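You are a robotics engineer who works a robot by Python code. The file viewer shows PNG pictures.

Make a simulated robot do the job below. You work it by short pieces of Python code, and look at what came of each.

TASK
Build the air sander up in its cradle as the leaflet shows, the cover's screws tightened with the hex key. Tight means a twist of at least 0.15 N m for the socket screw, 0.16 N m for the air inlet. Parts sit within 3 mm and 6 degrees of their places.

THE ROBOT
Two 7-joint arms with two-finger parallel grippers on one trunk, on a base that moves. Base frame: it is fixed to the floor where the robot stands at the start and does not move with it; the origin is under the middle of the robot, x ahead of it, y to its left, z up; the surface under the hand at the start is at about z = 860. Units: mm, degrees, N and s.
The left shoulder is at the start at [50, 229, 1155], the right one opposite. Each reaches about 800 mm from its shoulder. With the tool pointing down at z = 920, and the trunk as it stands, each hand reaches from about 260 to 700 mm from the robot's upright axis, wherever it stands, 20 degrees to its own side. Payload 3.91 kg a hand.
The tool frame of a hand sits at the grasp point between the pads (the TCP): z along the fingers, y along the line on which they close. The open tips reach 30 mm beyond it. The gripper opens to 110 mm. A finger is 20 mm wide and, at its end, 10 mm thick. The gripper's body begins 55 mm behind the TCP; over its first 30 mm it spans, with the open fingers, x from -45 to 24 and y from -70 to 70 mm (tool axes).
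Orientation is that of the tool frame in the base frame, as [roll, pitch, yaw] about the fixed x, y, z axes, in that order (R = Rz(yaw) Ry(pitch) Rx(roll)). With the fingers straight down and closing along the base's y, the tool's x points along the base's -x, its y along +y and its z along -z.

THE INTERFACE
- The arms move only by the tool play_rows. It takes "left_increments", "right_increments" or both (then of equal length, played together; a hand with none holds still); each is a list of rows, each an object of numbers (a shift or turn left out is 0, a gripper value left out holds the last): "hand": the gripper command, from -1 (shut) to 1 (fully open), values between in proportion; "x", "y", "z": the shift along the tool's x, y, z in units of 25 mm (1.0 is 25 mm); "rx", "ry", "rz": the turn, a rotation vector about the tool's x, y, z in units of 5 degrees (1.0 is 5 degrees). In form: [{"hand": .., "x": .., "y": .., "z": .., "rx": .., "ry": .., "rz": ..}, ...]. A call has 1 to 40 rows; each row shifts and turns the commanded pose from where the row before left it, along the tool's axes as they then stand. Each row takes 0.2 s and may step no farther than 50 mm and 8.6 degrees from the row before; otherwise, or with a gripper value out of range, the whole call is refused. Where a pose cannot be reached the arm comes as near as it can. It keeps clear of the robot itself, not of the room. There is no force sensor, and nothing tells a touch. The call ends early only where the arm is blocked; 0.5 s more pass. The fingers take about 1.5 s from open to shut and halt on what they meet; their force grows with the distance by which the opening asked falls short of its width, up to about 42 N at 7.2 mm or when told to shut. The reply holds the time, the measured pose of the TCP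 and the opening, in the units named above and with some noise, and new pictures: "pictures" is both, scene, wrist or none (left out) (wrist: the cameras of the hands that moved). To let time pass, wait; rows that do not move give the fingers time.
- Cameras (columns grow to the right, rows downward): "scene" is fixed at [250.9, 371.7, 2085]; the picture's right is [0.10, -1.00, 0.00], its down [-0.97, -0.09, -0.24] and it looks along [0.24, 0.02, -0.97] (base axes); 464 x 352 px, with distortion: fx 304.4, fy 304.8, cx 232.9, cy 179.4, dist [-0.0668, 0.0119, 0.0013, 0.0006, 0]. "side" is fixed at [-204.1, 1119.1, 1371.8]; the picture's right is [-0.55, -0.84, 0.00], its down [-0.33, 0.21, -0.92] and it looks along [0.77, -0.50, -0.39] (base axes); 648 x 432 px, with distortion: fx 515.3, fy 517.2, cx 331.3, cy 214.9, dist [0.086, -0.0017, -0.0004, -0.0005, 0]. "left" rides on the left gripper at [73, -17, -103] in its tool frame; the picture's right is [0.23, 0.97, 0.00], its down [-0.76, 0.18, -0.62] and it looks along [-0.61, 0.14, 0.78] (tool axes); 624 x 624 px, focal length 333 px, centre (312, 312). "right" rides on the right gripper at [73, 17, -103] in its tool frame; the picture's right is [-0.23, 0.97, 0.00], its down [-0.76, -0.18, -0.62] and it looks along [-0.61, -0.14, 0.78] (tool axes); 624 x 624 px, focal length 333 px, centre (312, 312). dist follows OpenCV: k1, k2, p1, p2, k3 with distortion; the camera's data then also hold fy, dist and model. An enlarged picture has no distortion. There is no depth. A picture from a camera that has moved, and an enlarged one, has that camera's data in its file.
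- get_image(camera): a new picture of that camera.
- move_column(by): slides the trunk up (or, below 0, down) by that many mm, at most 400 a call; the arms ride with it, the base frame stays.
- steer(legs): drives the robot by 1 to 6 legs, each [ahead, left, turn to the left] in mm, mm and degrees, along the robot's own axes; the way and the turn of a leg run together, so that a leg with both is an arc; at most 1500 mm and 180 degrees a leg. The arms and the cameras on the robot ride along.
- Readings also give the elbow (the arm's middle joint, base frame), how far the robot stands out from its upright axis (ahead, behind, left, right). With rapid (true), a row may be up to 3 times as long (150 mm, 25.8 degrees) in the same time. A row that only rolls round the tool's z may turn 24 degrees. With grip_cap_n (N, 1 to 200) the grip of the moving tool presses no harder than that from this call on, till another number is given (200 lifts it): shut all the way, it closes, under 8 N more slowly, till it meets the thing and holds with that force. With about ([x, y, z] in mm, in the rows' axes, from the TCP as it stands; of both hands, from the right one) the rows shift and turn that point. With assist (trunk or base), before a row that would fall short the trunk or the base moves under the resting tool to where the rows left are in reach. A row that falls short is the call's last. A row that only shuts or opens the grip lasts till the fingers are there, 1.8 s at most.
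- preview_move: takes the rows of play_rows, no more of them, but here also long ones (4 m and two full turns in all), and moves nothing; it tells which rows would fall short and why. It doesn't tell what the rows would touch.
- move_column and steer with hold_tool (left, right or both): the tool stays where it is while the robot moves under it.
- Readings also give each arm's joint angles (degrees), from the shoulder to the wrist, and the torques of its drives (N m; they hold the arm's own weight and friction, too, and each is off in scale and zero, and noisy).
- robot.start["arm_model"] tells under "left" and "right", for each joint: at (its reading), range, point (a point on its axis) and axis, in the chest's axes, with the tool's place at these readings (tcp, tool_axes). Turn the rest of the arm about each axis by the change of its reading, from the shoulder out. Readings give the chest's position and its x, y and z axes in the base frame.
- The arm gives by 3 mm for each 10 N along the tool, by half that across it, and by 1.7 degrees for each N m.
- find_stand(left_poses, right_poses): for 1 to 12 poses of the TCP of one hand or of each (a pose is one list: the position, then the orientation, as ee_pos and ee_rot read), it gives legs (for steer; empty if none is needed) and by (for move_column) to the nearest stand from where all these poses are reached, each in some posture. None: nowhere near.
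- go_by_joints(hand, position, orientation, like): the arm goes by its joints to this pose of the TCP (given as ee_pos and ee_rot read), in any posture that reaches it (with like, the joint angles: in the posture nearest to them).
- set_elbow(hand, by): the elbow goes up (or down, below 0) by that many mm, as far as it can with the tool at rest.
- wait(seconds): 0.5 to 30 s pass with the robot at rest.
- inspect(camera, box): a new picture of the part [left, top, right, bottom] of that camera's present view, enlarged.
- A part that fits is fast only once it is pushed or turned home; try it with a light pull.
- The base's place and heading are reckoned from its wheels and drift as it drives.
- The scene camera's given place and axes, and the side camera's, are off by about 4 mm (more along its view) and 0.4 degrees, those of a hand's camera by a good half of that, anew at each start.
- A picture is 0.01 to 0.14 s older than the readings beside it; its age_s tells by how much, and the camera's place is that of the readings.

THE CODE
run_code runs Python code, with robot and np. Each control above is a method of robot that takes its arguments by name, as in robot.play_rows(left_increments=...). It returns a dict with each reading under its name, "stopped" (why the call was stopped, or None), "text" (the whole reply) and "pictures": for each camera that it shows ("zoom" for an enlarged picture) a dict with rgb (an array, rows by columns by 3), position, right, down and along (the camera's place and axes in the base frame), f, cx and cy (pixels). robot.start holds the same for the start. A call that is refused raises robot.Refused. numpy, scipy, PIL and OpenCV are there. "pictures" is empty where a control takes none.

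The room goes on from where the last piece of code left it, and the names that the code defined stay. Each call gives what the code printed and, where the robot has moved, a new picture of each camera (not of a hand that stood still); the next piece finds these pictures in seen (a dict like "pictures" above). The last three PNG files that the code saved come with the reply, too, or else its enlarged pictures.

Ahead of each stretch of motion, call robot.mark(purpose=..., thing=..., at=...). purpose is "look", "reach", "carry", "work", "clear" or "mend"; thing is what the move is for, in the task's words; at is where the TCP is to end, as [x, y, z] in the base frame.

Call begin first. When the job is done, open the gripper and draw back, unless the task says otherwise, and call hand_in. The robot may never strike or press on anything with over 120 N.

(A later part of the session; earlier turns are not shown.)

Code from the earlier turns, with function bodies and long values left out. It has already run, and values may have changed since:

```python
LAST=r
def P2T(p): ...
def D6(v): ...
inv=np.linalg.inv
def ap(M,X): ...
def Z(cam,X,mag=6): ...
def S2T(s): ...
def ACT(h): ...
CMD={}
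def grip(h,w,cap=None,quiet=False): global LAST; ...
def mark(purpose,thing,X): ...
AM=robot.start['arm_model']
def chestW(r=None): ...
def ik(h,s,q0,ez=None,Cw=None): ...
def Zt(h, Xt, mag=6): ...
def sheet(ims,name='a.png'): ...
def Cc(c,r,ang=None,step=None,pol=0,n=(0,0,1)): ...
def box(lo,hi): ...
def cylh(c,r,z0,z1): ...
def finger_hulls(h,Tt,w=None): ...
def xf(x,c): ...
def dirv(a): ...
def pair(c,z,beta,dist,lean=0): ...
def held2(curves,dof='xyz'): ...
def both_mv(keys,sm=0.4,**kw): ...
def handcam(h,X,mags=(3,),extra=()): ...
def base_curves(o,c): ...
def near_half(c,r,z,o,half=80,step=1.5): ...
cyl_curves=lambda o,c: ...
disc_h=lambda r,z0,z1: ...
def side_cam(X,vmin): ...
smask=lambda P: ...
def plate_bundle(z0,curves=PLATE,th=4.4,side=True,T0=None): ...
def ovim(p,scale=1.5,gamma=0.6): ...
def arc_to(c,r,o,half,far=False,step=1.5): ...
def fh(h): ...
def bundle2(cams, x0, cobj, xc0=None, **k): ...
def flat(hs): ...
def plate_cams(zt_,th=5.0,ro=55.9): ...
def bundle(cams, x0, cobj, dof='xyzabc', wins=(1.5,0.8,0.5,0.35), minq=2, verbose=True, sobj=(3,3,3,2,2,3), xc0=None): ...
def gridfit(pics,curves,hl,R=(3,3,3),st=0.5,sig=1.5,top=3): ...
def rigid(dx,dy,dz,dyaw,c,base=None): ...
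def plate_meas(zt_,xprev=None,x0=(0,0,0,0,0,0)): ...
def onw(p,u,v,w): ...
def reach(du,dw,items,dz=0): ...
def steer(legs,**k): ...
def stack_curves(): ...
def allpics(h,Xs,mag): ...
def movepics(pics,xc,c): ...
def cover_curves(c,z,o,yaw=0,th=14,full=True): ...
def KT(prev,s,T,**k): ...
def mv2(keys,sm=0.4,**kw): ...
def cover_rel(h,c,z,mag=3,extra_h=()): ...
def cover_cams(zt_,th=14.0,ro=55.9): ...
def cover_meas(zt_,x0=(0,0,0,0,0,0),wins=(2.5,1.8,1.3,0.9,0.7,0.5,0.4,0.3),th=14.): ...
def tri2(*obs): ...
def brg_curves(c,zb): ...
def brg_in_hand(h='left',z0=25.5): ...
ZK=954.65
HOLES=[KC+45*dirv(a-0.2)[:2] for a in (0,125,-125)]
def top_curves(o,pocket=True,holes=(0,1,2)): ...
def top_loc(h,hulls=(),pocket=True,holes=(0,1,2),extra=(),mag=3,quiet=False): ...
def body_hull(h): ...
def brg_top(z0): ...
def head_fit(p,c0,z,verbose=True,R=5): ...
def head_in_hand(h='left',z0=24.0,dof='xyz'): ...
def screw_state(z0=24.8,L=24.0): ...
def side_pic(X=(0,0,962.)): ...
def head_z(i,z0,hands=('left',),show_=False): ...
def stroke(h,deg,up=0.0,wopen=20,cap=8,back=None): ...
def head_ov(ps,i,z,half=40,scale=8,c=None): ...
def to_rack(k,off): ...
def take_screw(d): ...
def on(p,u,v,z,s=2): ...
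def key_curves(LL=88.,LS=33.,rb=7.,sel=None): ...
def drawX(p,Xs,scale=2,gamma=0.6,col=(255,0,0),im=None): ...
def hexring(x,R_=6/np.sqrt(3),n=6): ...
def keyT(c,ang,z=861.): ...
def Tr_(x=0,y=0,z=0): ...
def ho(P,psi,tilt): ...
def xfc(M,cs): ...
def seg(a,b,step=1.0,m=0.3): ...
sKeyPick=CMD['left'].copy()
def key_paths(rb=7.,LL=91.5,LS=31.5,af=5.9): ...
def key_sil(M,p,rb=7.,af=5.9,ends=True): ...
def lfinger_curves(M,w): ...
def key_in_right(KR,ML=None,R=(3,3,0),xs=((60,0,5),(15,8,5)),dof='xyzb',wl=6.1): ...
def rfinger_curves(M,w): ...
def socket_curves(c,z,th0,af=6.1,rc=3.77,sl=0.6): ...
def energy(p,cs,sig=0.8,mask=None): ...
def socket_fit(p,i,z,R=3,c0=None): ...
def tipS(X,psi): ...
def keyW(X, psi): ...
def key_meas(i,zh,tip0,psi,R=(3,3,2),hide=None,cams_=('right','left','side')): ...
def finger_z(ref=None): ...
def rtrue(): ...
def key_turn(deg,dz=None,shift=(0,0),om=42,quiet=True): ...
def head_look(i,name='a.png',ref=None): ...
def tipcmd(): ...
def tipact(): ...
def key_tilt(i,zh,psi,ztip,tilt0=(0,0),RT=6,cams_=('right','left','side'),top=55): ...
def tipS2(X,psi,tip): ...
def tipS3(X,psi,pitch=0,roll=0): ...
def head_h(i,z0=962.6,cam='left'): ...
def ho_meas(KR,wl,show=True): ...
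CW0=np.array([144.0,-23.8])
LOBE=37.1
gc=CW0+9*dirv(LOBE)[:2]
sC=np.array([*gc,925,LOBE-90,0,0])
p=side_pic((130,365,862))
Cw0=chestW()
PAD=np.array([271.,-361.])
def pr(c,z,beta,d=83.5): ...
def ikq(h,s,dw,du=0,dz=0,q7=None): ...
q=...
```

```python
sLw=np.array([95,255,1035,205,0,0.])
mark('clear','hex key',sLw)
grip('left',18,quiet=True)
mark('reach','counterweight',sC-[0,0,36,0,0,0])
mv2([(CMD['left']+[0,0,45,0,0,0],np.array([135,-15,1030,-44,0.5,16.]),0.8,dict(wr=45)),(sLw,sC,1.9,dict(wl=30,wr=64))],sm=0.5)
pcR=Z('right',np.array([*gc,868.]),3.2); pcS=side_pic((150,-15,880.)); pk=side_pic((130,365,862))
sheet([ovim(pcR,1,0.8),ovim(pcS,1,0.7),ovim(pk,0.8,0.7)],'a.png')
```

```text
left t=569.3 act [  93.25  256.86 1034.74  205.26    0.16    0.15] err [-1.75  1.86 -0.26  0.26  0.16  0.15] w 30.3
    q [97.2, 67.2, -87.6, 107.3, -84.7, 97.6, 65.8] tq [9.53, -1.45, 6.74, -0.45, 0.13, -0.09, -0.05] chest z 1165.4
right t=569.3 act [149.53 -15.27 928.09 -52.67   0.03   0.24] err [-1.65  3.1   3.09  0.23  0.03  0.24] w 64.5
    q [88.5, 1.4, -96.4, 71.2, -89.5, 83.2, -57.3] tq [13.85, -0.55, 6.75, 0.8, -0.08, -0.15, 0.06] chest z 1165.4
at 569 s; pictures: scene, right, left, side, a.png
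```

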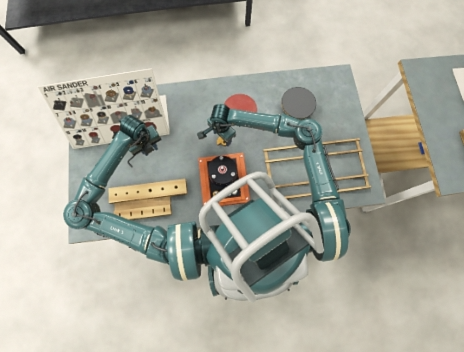

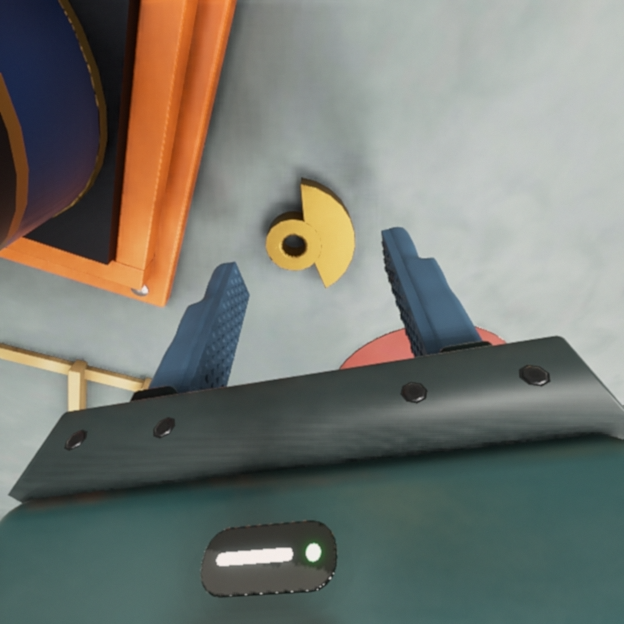

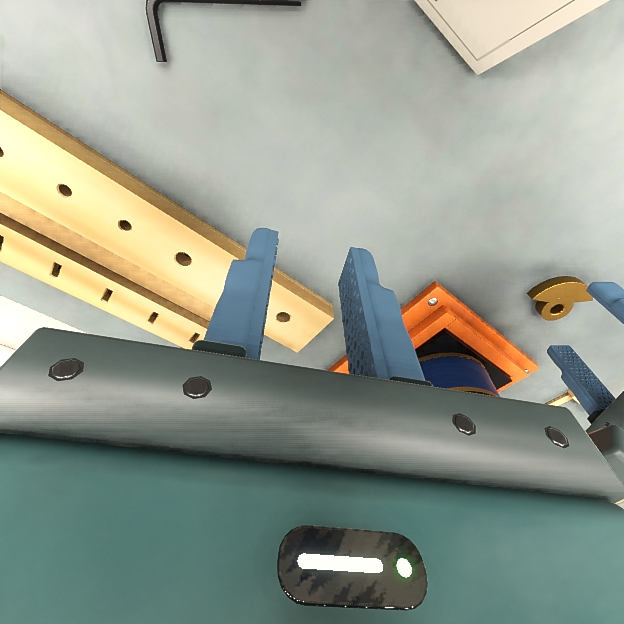

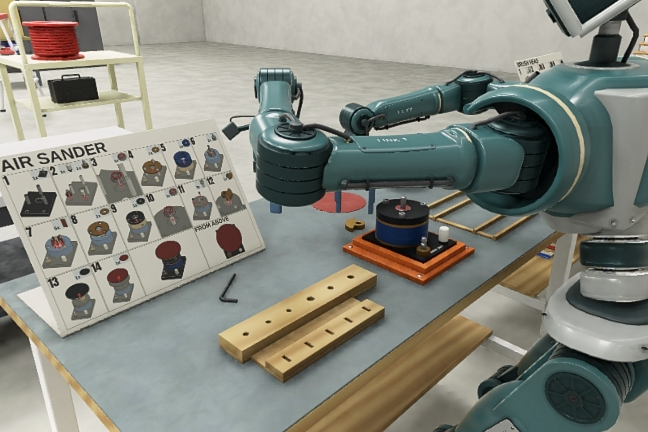

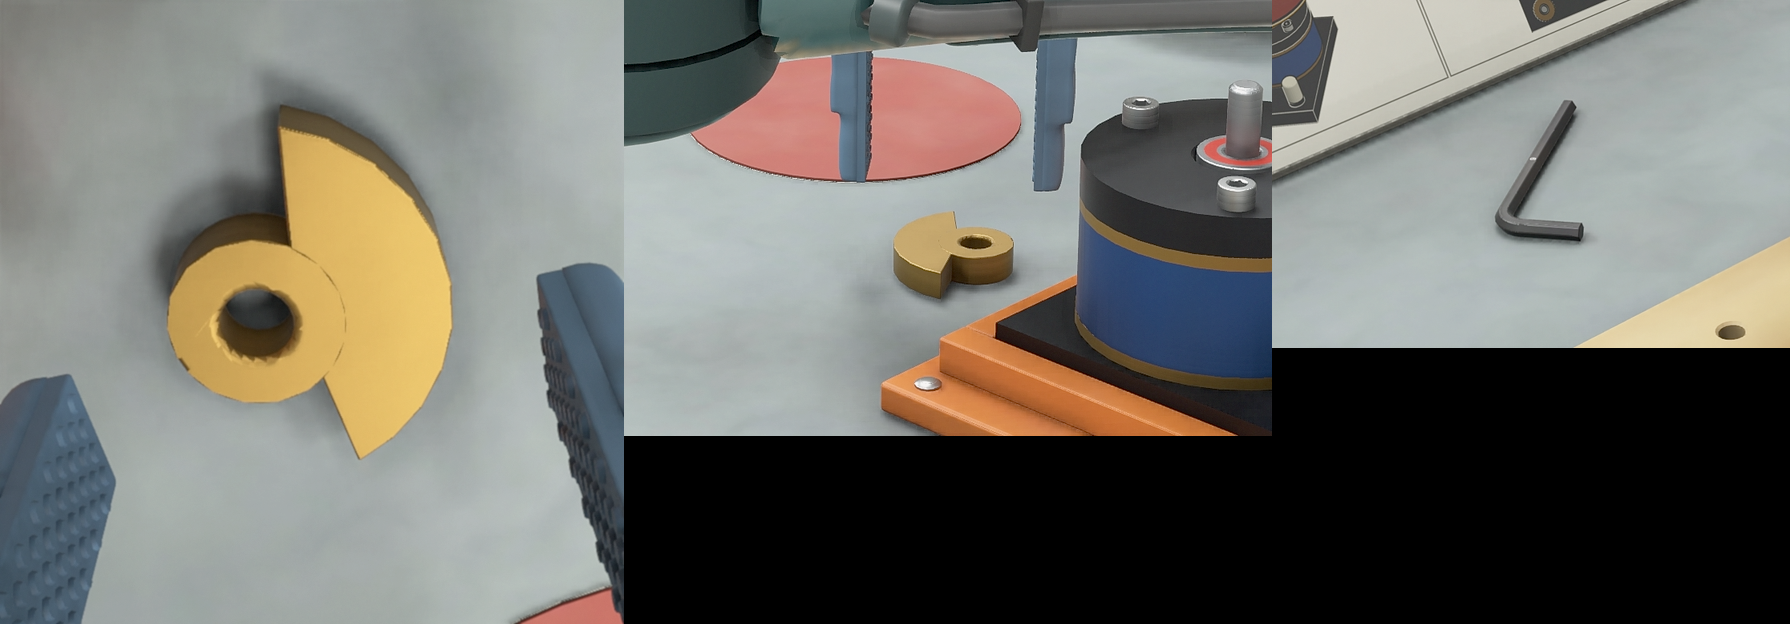

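```python
def arcc(r,z,a0,a1,step=3):
    a=np.radians(np.arange(a0,a1+1e-6,step)); return (np.c_[r*np.cos(a),r*np.sin(a),np.full(len(a),z)],np.c_[-np.sin(a),np.cos(a),0*a],0)
def cwM(c,z,ang):
    M=D6(np.array([0,0,0,0,0,ang],float)); M[:3,3]=[c[0],c[1],z]; return M
def cw_top(rl=32.75,rh=14.9):
    return [arcc(rh,0,60,300),arcc(rl,0,-68,68,2),seg((8.9,13,0),(11.4,30,0),step=0.6),seg((8.9,-13,0),(11.4,-30,0),step=0.6)]
def cw_bot(M,o,T):
    ol=ap(inv(M),np.array([o]))[0]; a=np.degrees(np.arctan2(ol[1],ol[0])); cs=[]
    for r,lo,hi in ((14.9,75,285),(32.75,-68,68)):
        aa=np.arange(lo,hi,2.5); X=np.c_[r*np.cos(np.radians(aa)),r*np.sin(np.radians(aa)),np.full(len(aa),-T)]; N=X[:,:2]/r
        v=ol[:2]-X[:,:2]; m=(v*N).sum(1)/np.linalg.norm(v,axis=1)>0.35
        if m.sum()>3: cs.append((X[m],np.c_[-N[m,1],N[m,0],np.zeros(m.sum())],0))
    return cs
for p,nm in ((pcS,'side'),(pcR,'right')):
    M=cwM(CW0,868.5,LOBE); top=xfc(M,cw_top())
    g=gridfit([p],top,[],R=(4,4,0) if nm=='side' else (4,4,4),st=0.5,top=1); c=M[:3,3]
    cm=dict(pics=[p],static=top,moving=xfc(M,cw_bot(M,p['position'],10.5)),hs=[],hm=[],sig=(5,5,5 if nm=='right' else 0.3,0.05,0.05,3),c=c)
    x,obs=bundle([cm],np.zeros(6),c,dof='z',wins=(2,1.2,0.7,0.4),xc0=[np.r_[g,0,0,0]],minq=1.2)
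    print(nm,'top',(c+x[:3]).round(2),'ang',round(LOBE+x[5],2),'T',round(10.5-x[-4],2))
sheet([ovim(pcR,1.3,0.8),ovim(pcS,1.5,0.7)],'a.png')
```

```text
grid [([0.5, -2.0, 0.0], 501)]
cam 0 [ 0.04 -1.9   0.01 -0.01  0.01 -0.58] S0:79(0.05/0.07) S1:58(0.01/0.23) S2:28(0.01/0.04) S3:28(0.00/0.02) M0:35(0.01/0.07) M1:17(-0.13/0.13)
obj [ 0.    0.   -1.47  0.    0.    0.  ] sd [0.1]
side top [144.04 -25.7  868.51] ang 36.52 T 11.97
grid [([-0.5, -0.5, 0.0], 502)]
cam 0 [-0.28 -0.33  0.01 -0.    0.01 -0.03] S0:77(0.04/0.08) S1:64(-0.19/0.19) S2:28(0.05/0.05) S3:28(-0.05/0.05) M0:23(0.09/0.09) M1:18(-0.04/0.06)
obj [ 0.    0.   -1.27  0.    0.    0.  ] sd [0.3]
right top [143.72 -24.13 868.51] ang 37.07 T 11.77
at 569 s; pictures: a.png
```

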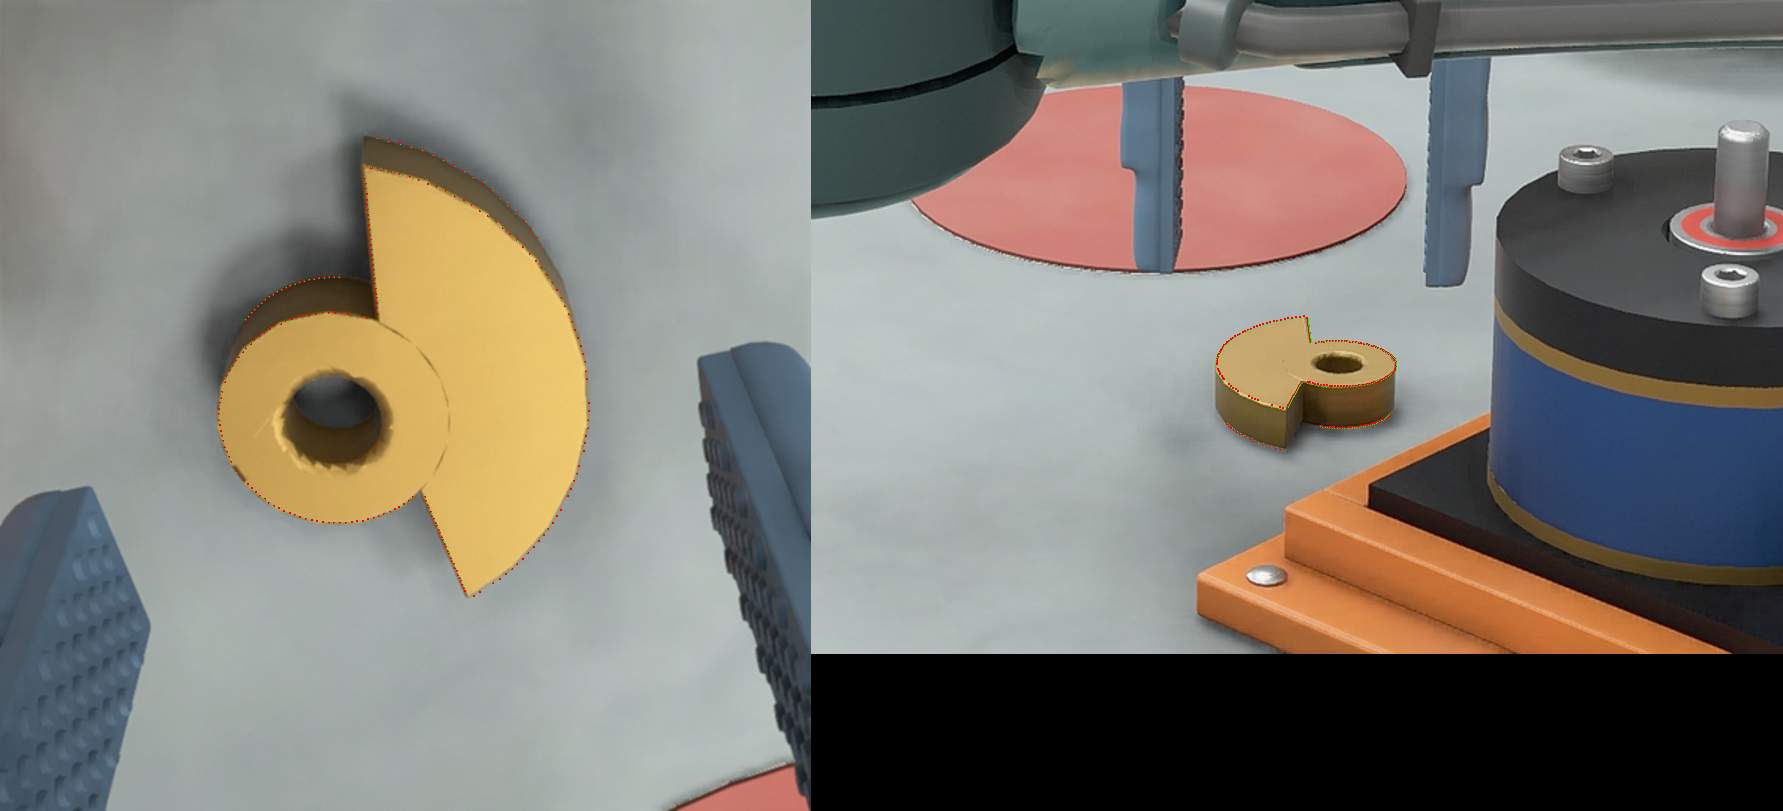

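```python
def tip_pts(h,T_,w=None):
    w=LAST[h+'_width'] if w is None else w; y=w/2+0.8; out=[]
    for s_ in (-1,1):
        out+= [np.linspace((-10,s_*y,30),(10,s_*y,30),12),np.linspace((10,s_*y,30),(10,s_*y,5),12),np.linspace((-10,s_*y,30),(-10,s_*y,5),12),np.linspace((10,s_*y,30),(10,s_*(y+8),30),6)]
    return [ap(T_,o) for o in out]
Tt=Tr_(-1.6,0.8,0)@S2T(ACT('right'))
im=drawX(pcS,tip_pts('right',Tt),scale=4,gamma=0.8).crop((700,500,1900,900)); im.save('a.png')
print(pcS['f']/np.linalg.norm(pcS['position']-Tt[:3,3])*4,'px/mm')
```

```text
10.247196696276406 px/mm
at 569 s; pictures: a.png
```

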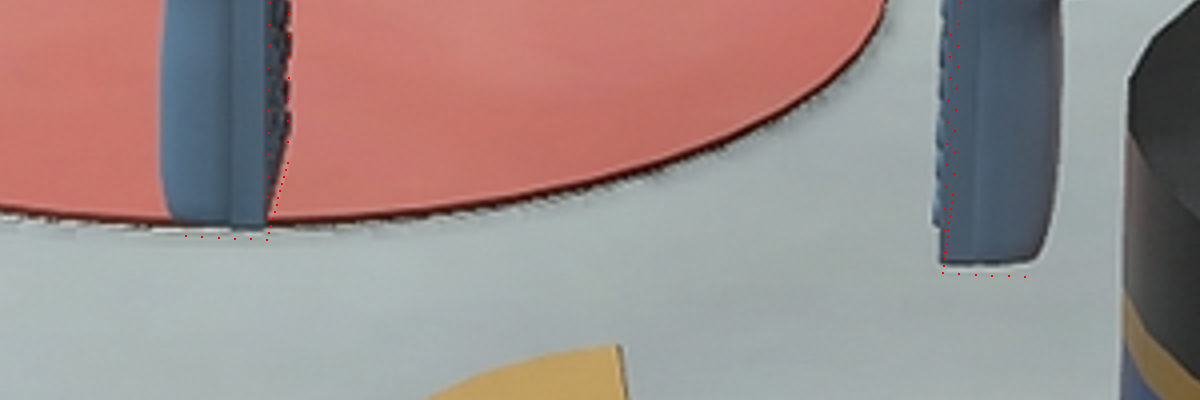

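```python
sG=CMD['right']+[1.2,-3.2,0,0,0,0]; sG[2]=886.3
mark('reach','counterweight',sG)
mv2([(None,sG+[0,0,14,0,0,0],0.6,dict(wr=58)),(None,sG,0.6,dict(wr=58))],sm=0.3)
grip('right',0,cap=30)
def cw_in_hand(z0=16.5,c0=(0,-8.8),ang0=None,mag=4,show=True,R=(3,3,3)):
    p=Zt('right',np.array([0,-2,20.]),mag)
    # part frame in the tool: x (lobe) along +tool y, z up = -tool z
    M=np.eye(4); M[:3,0]=[0,1,0]; M[:3,2]=[0,0,-1]; M[:3,1]=np.cross(M[:3,2],M[:3,0]); M[:3,3]=[c0[0],c0[1],z0]
    hl=flat(list(finger_hulls('right',np.eye(4)))); cs=xfc(M,cw_top(rl=32.6)+cw_bot(M,p['position'],12.0)); c=M[:3,3]
    g=gridfit([p],cs,hl,R=R,st=0.5,top=1)
    cm=dict(pics=[p],static=cs,moving=[],hs=hl,hm=[],sig=(5,5,3,1,1,3),c=c)
    x,obs=bundle([cm],np.zeros(6),c,dof='',wins=(1.2,0.7,0.4),xc0=[np.r_[g,0,0,0]],minq=1.2)
    M=xf(x[:6],c)@M; print('hole top in tool',M[:3,3].round(2),'lobe dir',M[:3,0].round(3),'normal',M[:3,2].round(3))
    return M,p
MC,p=cw_in_hand(z0=19.5); pS=side_pic((150,-15,870.))
sheet([ovim(p,1.3,0.8),ovim(pS,1.5,0.7)],'a.png')
```

```text
right t=571.5 act [149.25 -18.21 890.04 -52.65  -0.03   0.32] err [-3.13  3.36  3.74  0.25 -0.03  0.32] w 58.2
    q [84.9, 1.3, -98.7, 70.1, -92.0, 79.8, -57.9] tq [13.83, -0.54, 6.36, 0.49, 0.02, -0.07, 0.04] chest z 1165.4
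right t=572.4 act [149.36 -18.23 890.04 -52.65  -0.03   0.34] err [-3.02  3.35  3.74  0.25 -0.03  0.34] w 47.2
    q [84.9, 1.3, -98.7, 70.1, -92.1, 79.7, -57.9] tq [13.88, -1.4, 6.34, -0.43, 0.01, -0.02, 0.0] chest z 1165.4
grid [([-1.5, -0.5, 1.0], 424)]
cam 0 [-1.25 -0.1   0.49  1.55 -0.27  0.34] S0:54(0.01/0.07) S1:53(0.01/0.06) S2:28(0.00/0.01) S3:28(-0.00/0.01) S4:22(-0.00/0.04) S5:17(-0.12/0.13)
hole top in tool [-1.25 -8.9  19.99] lobe dir [-0.006  1.     0.027] normal [ 0.005  0.027 -1.   ]
at 572 s; pictures: scene, right, side, a.png
```

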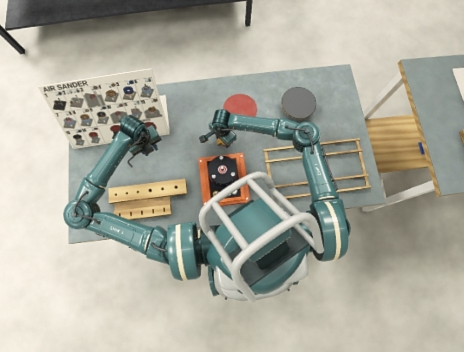

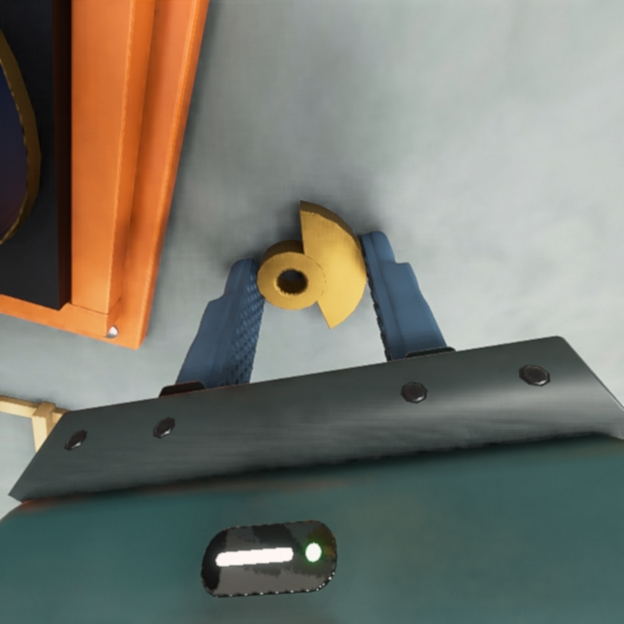

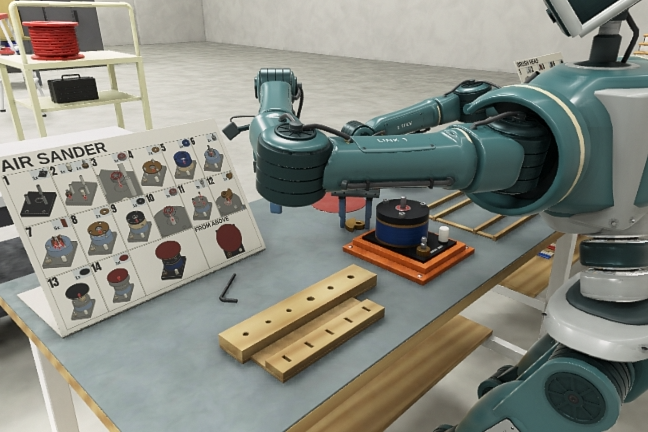

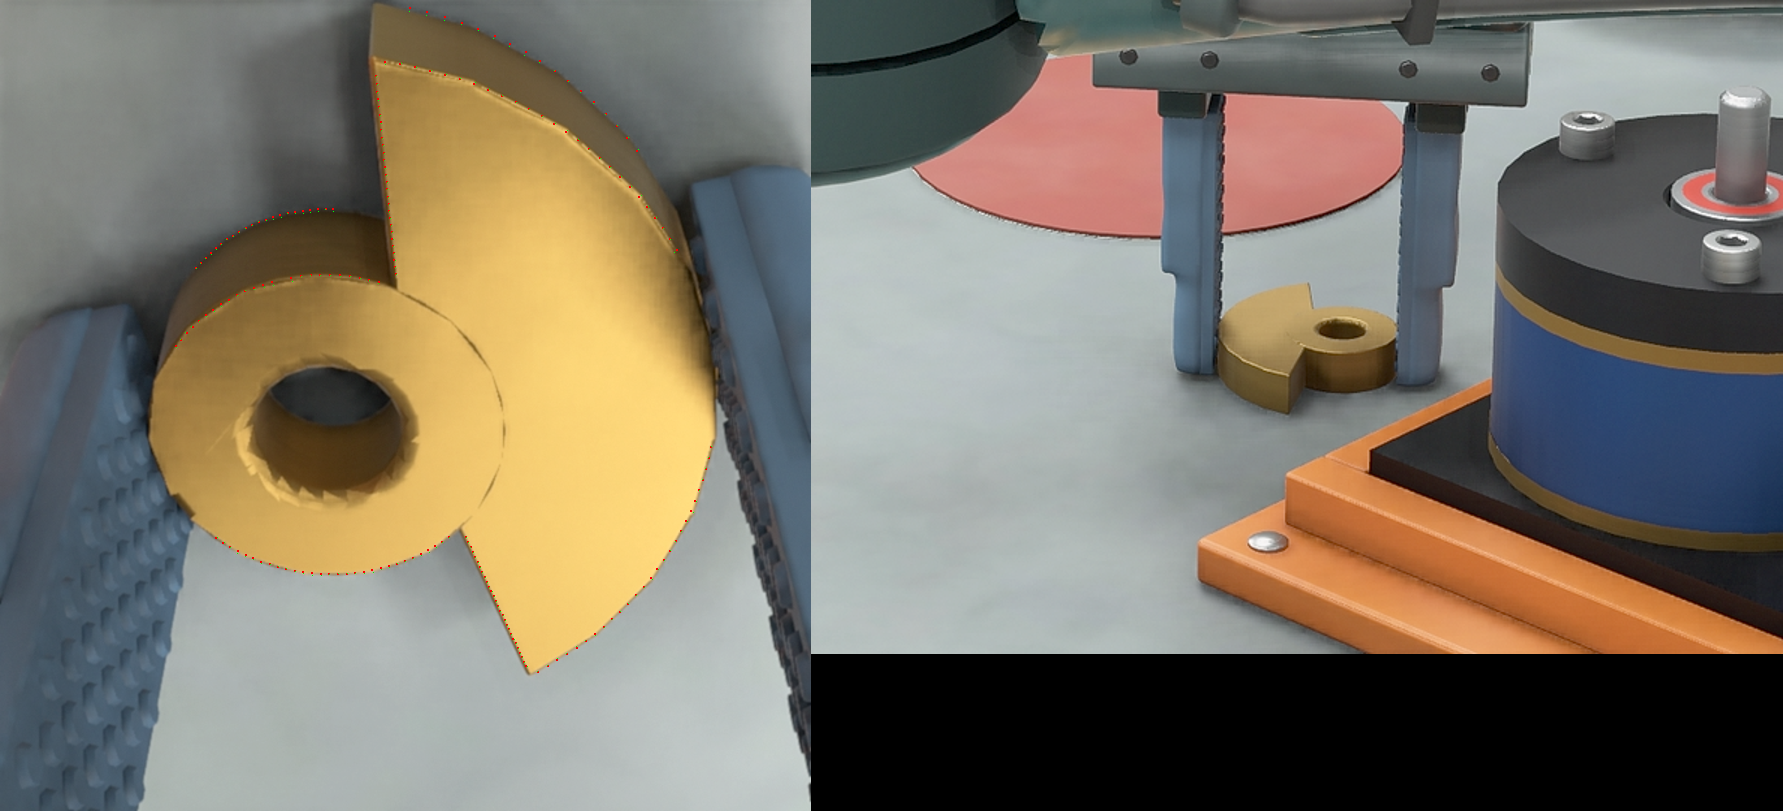

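```python
sH=np.array([3.5,-11,1016.5,-180,0,0.])
mark('carry','counterweight',[1,-8.7,989])
s0=CMD['right'].copy()
mv2([(None,s0+[0,0,40,-4,0,0],0.7),(None,np.array([115,-19,1022,-108,0,0.]),1.3),(None,np.array([25,-13,1028,-164,0,0.]),1.4),(None,sH,0.8)],sm=0.4)
MC,p=cw_in_hand(z0=20.5,c0=(-1.2,-8.9),R=(1.5,1.5,1.5))
Tt=S2T(ACT('right')); hcw=[ap(Tt@MC,cylh((0,0),16,-12.5,0.5)),ap(Tt@MC,box((7,-32,-12.5),(34,32,0.5)))]
t,pics,xc=top_loc('right',hulls=hcw+[cylh((0,0),16,950,957)]+[cylh(hh,7,ZK,ZK+8.5) for hh in HOLES],holes=(),pocket=False,extra=[Cc((*hh,962.5),3.77,step=6) for hh in HOLES],mag=3)
MW=S2T(t)@MC; print('hole bottom W',ap(MW,np.array([[0,0,-12.]])).round(2),'lobe',np.degrees(np.arctan2(MW[1,0],MW[0,0])).round(1),'normal',MW[:3,2].round(3))
pS=side_pic((0,0,985.))
sheet([ovim(p,1,0.8),drawX(pS,[c_[0] for c_ in xfc(MW,cw_top()+cw_bot(MW,pS['position'],12))],scale=1.5,gamma=0.7)],'a.png')
```

```text
right t=577.9 act [   3.9   -10.75 1021.2  -179.59    0.3     0.05] err [0.4  0.25 4.7  0.41 0.3  0.05] w 47.0
    q [102.3, 4.9, -92.7, 103.0, -78.7, 85.8, 97.0] tq [12.06, 1.47, 7.59, -1.27, 0.07, 0.05, 0.04] chest z 1165.4
grid [([0.5, 0.0, -1.0], 443)]
cam 0 [ 0.37 -0.11 -1.15  0.85 -0.76  0.38] S0:54(0.02/0.02) S1:52(-0.03/0.12) S2:28(0.01/0.07) S3:28(-0.02/0.06) S4:23(-0.03/0.05) S5:17(-0.08/0.11)
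hole top in tool [-0.83 -9.01 19.35] lobe dir [-0.007  1.     0.015] normal [ 0.013  0.015 -1.   ]
grid [([2.5, -3.0, 0.0], 900)]
cam 0 [ 2.58 -3.08  0.81 -0.02 -0.01 -0.51] S0:268(-0.01/0.06) S1:67(0.02/0.06) S2:74(-0.02/0.08) S3:18(0.04/0.04)
right true [   1.39   -7.68 1020.39 -179.07    0.29    0.02] true-cmd [-2.11  3.32  3.89  0.93  0.29  0.02]
hole bottom W [[  0.42   1.48 989.03]] lobe -89.5 normal [ 0.008 -0.014  1.   ]
at 578 s; pictures: scene, right, side, a.png
```

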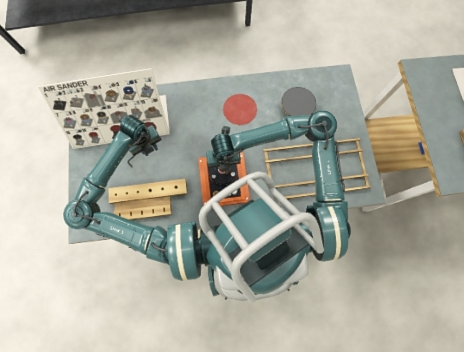

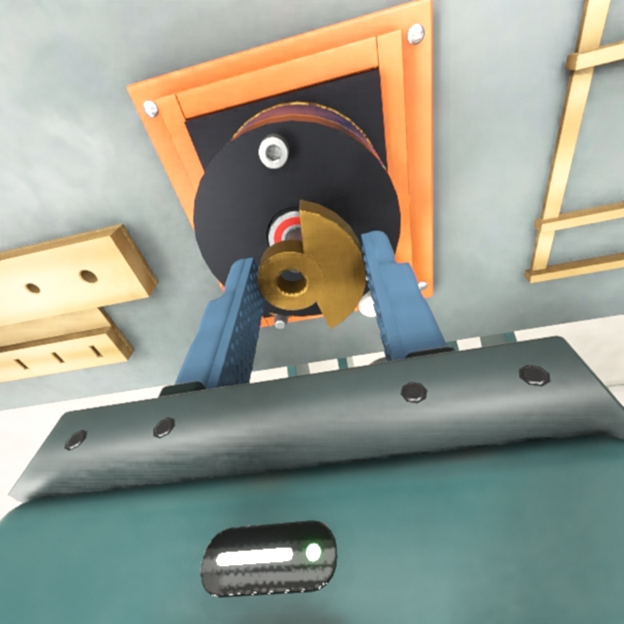

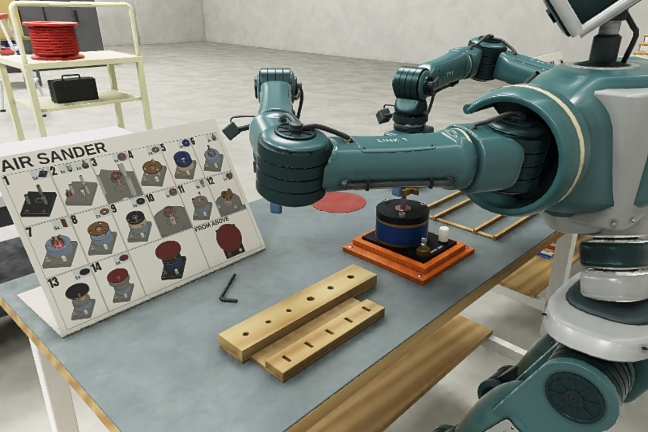

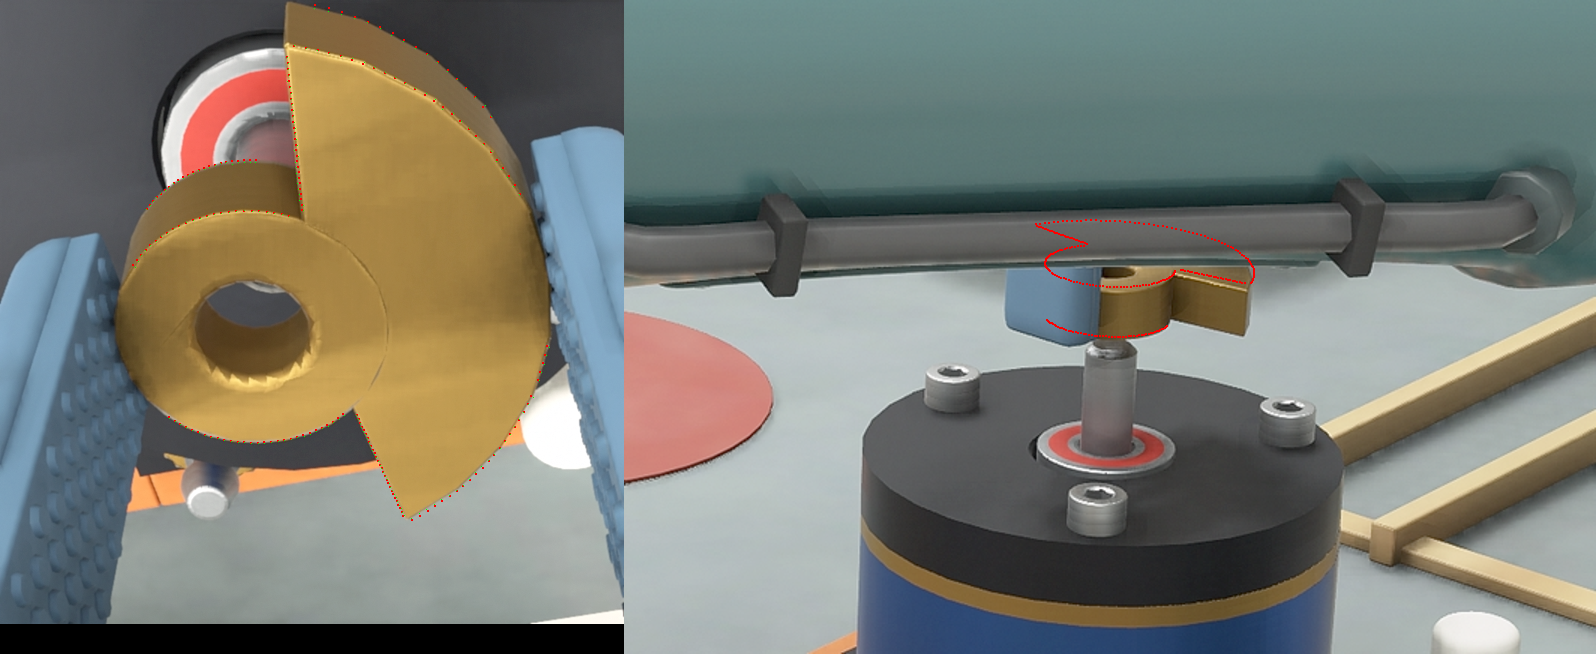

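```python
s0=CMD['right'].copy(); mark('carry','counterweight',[0.6,-9,988.5])
mv2([(None,s0+[-0.4,-1.2,-4,-0.5,0,0],0.5),(None,s0+[-0.4,-1.2,-12,-0.5,0,0],0.8)],sm=0.3)
e=ACT('right')[2]-CMD['right'][2]
if e<6.8: mv2([(None,s0+[-0.4,-1.2,-29,-0.5,0,0],1.0)],sm=0.3)
p=Zt('right',np.array([0,-2,20.]),3); pS=side_pic((0,0,970.))
sheet([ovim(p,1,0.8),ovim(pS,1.5,0.7)],'a.png')
```

```text
right t=579.9 act [   3.42   -8.83 1007.86 -180.47   -0.01    0.19] err [ 0.32  3.37  3.36  0.03 -0.01  0.19] w 47.0
    q [101.2, 4.8, -93.9, 103.1, -79.6, 84.9, 97.9] tq [11.65, 0.78, 7.06, -2.14, -0.48, -0.03, 0.04] chest z 1165.3
right t=581.5 act [   3.14  -10.58  991.44 -180.41   -0.01    0.25] err [ 0.04  1.62  3.94  0.09 -0.01  0.25] w 47.0
    q [99.8, 4.8, -95.4, 103.6, -81.5, 83.5, 98.3] tq [11.66, 0.67, 7.33, -1.86, -0.47, 0.22, 0.0] chest z 1165.4
at 582 s; pictures: scene, right, side, a.png
```

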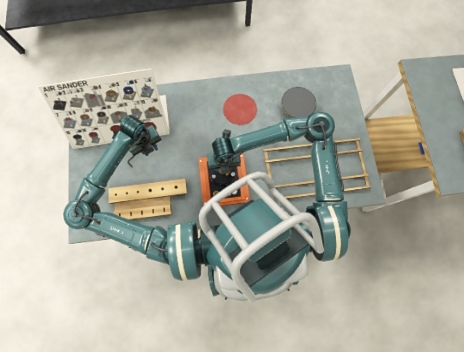

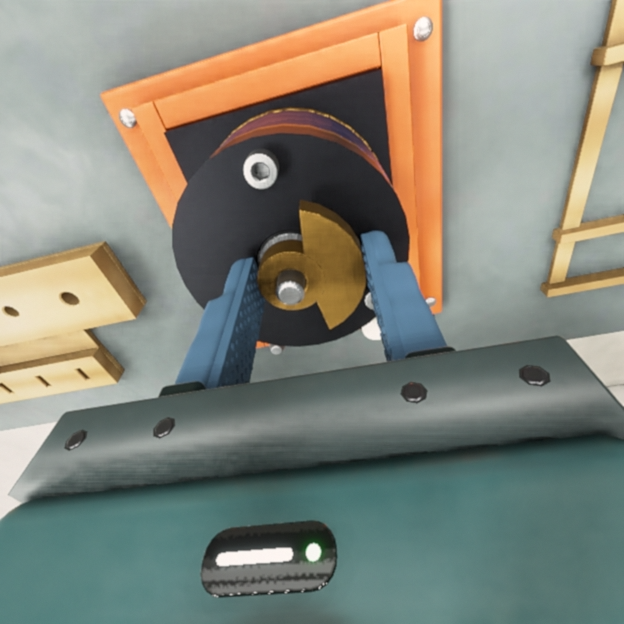

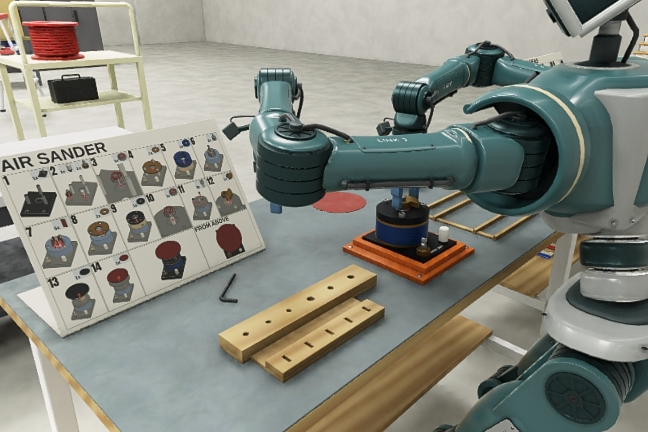

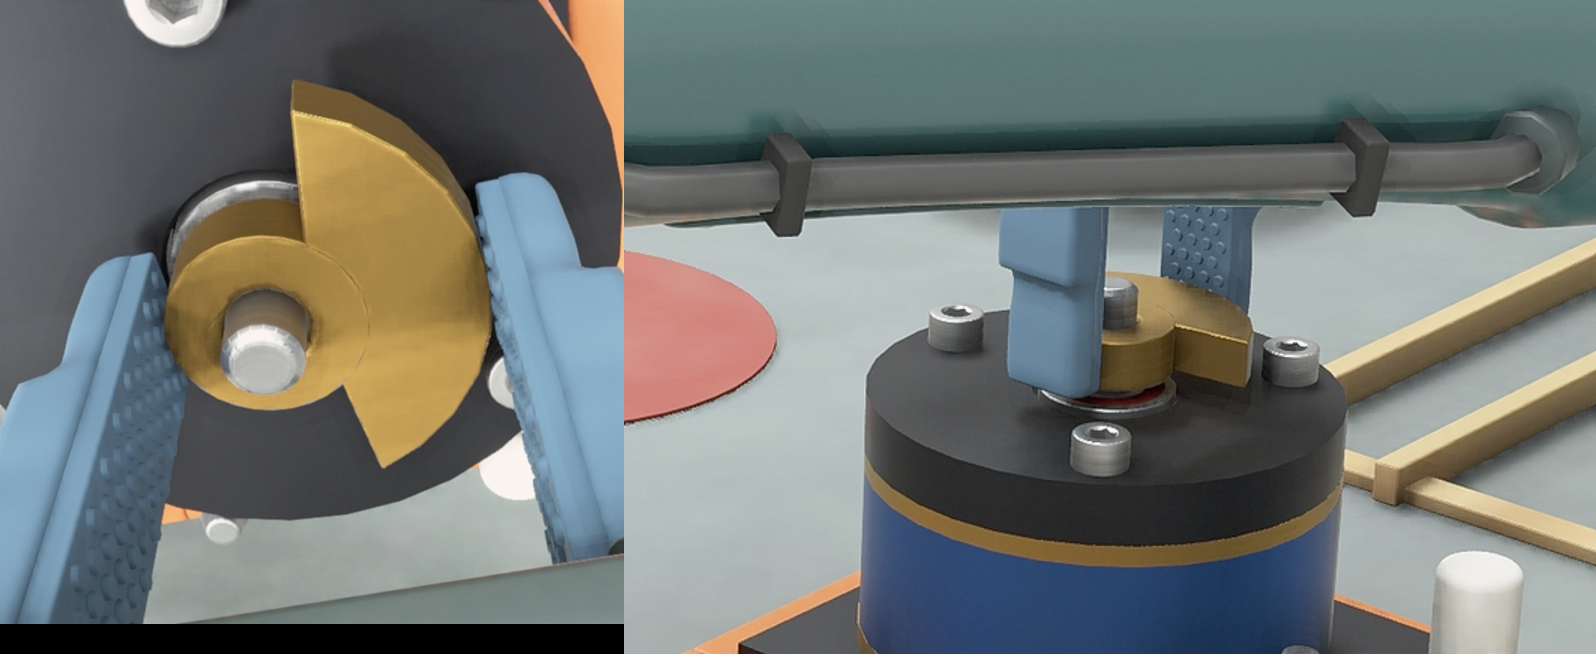

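```python
mark('work','counterweight',[0.6,-9,988.5])
s1=CMD['right'].copy()
mv2([(None,s1+[0,0.3,-9.5,0,0,0],1.1)],sm=0.3)
def cw_side(z0,ang=-90,hl=None):
    p=side_pic((0,0,968.)); M=cwM((-0.2,0.2),z0,ang); c=M[:3,3]
    cs=xfc(M,cw_top(rl=32.6)+cw_bot(M,p['position'],12.)); hl=flat((hl or [])+[cylh((0,0),6.5,z0,982.5)])
    g=gridfit([p],cs,hl,R=(0,0,5),st=0.25,top=2)
    cm=dict(pics=[p],static=cs,moving=[],hs=hl,hm=[],sig=(0.2,0.2,3,0.2,0.2,4),c=c)
    x,obs=bundle([cm],np.zeros(6),c,dof='',wins=(1.2,0.7,0.4),xc0=[np.r_[g,0,0,0]],minq=1.2)
    print('top',(c+x[:3]).round(2),'lobe',round(ang+x[5],2)); return p
pS=cw_side(969.,hl=fh('right'))
p=Zt('right',np.array([0,-2,20.]),3)
sheet([ovim(p,1,0.8),ovim(pS,1.5,0.7)],'a.png')
```

```text
right t=583.2 act [   4.48  -10.32  988.32 -180.5     0.23    0.28] err [ 1.38  1.58 10.32 -0.    0.23  0.28] w 47.3
    q [99.4, 4.6, -95.8, 103.4, -82.1, 83.2, 98.4] tq [7.18, -1.09, 1.93, 0.19, 0.01, -0.65, 0.14] chest z 1164.5
grid [([0.0, 0.0, 0.0], 191), ([0.0, 0.0, 0.25], 188)]
cam 0 [ 0.06  0.05 -0.69  0.01  0.01 -2.34] S0:13(-0.23/0.23) S1:8(-0.16/0.23) S3:28(0.01/0.04) S4:24(0.02/0.05)
top [ -0.14   0.25 968.31] lobe -92.34
at 583 s; pictures: scene, right, side, a.png
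```

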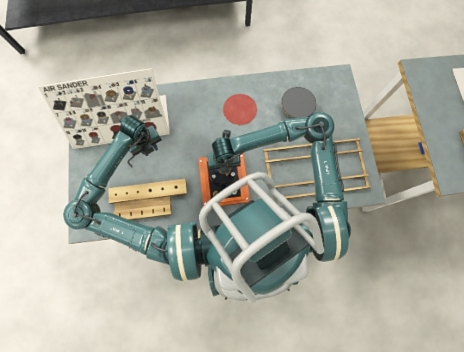

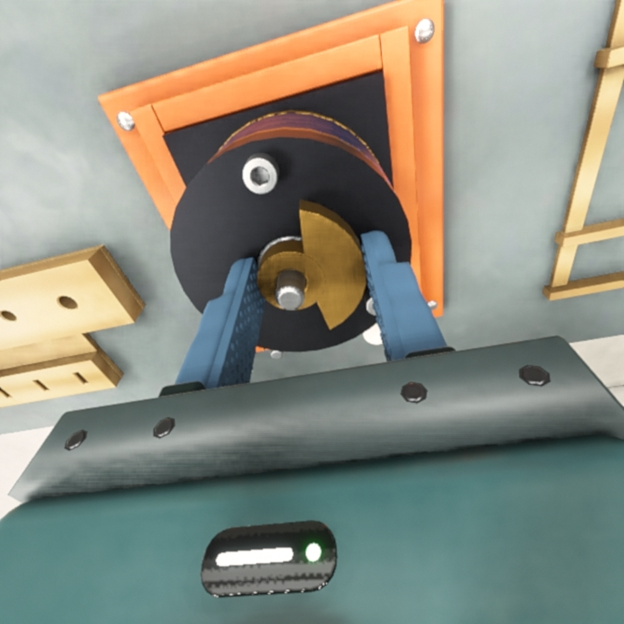

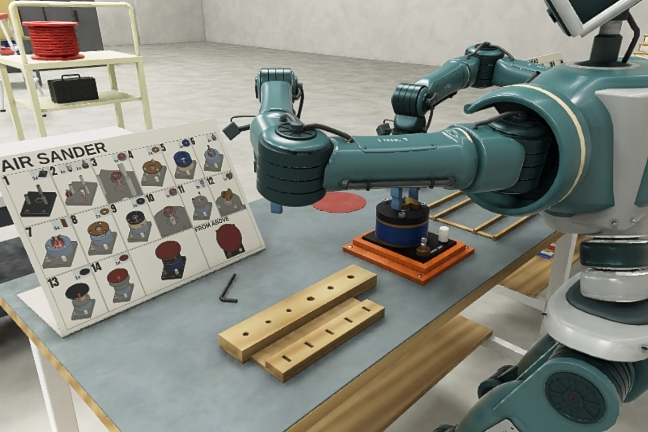

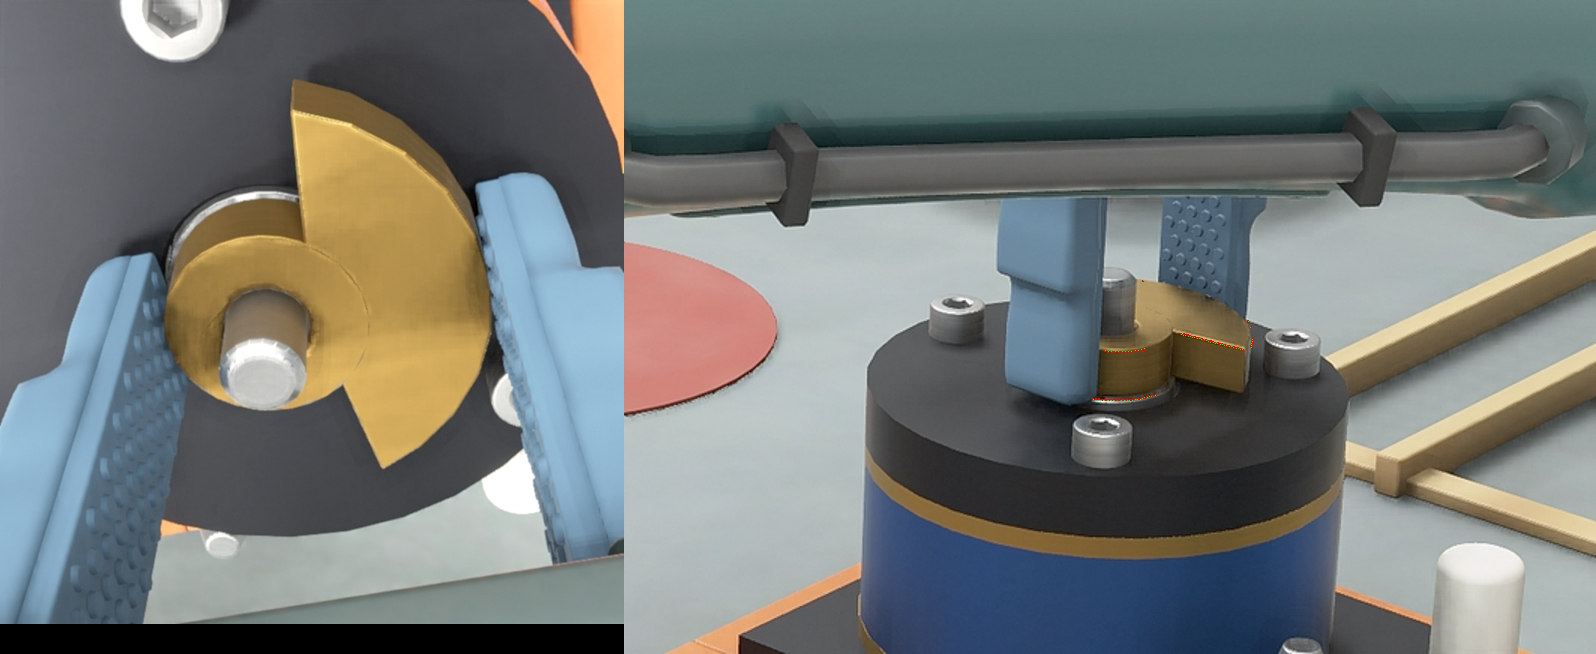

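```python
BETA=108; DW=-190
aH,bH=pair(PAD,975,BETA,93); aH[3]+=360
aP=aH-[0,DW,0,0,0,0]; bP=bH-[0,DW,0,0,0,0]; aP[2]=bP[2]=1000
print(aP.round(1),bP.round(1))
mark('clear','counterweight',[0,-9,1040])
mv2([(None,s1+[0,0.3,-3.2,0,0,0],0.4)],sm=0.2,quiet=True)
grip('right',60,quiet=True)
s2=CMD['right']+[0,0,45,0,0,0]
mark('reach','pad',bP)
mv2([(None,s2,0.8)],sm=0.3,quiet=True)
pS=cw_side(968.5)
p=Z('right',np.array([0,-8,968.]),3.5)
sheet([ovim(p,1,0.8),ovim(pS,1.5,0.7)],'a.png')
```

```text
[ 242.3  -82.6 1000.   288.     0.     0. ] [ 299.7 -259.4 1000.  -252.     0.     0. ]
grid [([0.0, 0.0, 0.75], 540), ([0.0, 0.0, 0.5], 537)]
cam 0 [ 0.35  0.25  0.45 -0.1  -0.08  0.87] S0:78(0.12/0.47) S1:55(0.01/0.14) S2:27(-0.02/0.03) S3:17(0.47/0.47) S4:7(-0.24/0.24)
top [  0.15   0.45 968.95] lobe -89.13
at 586 s; pictures: scene, right, side, a.png
```

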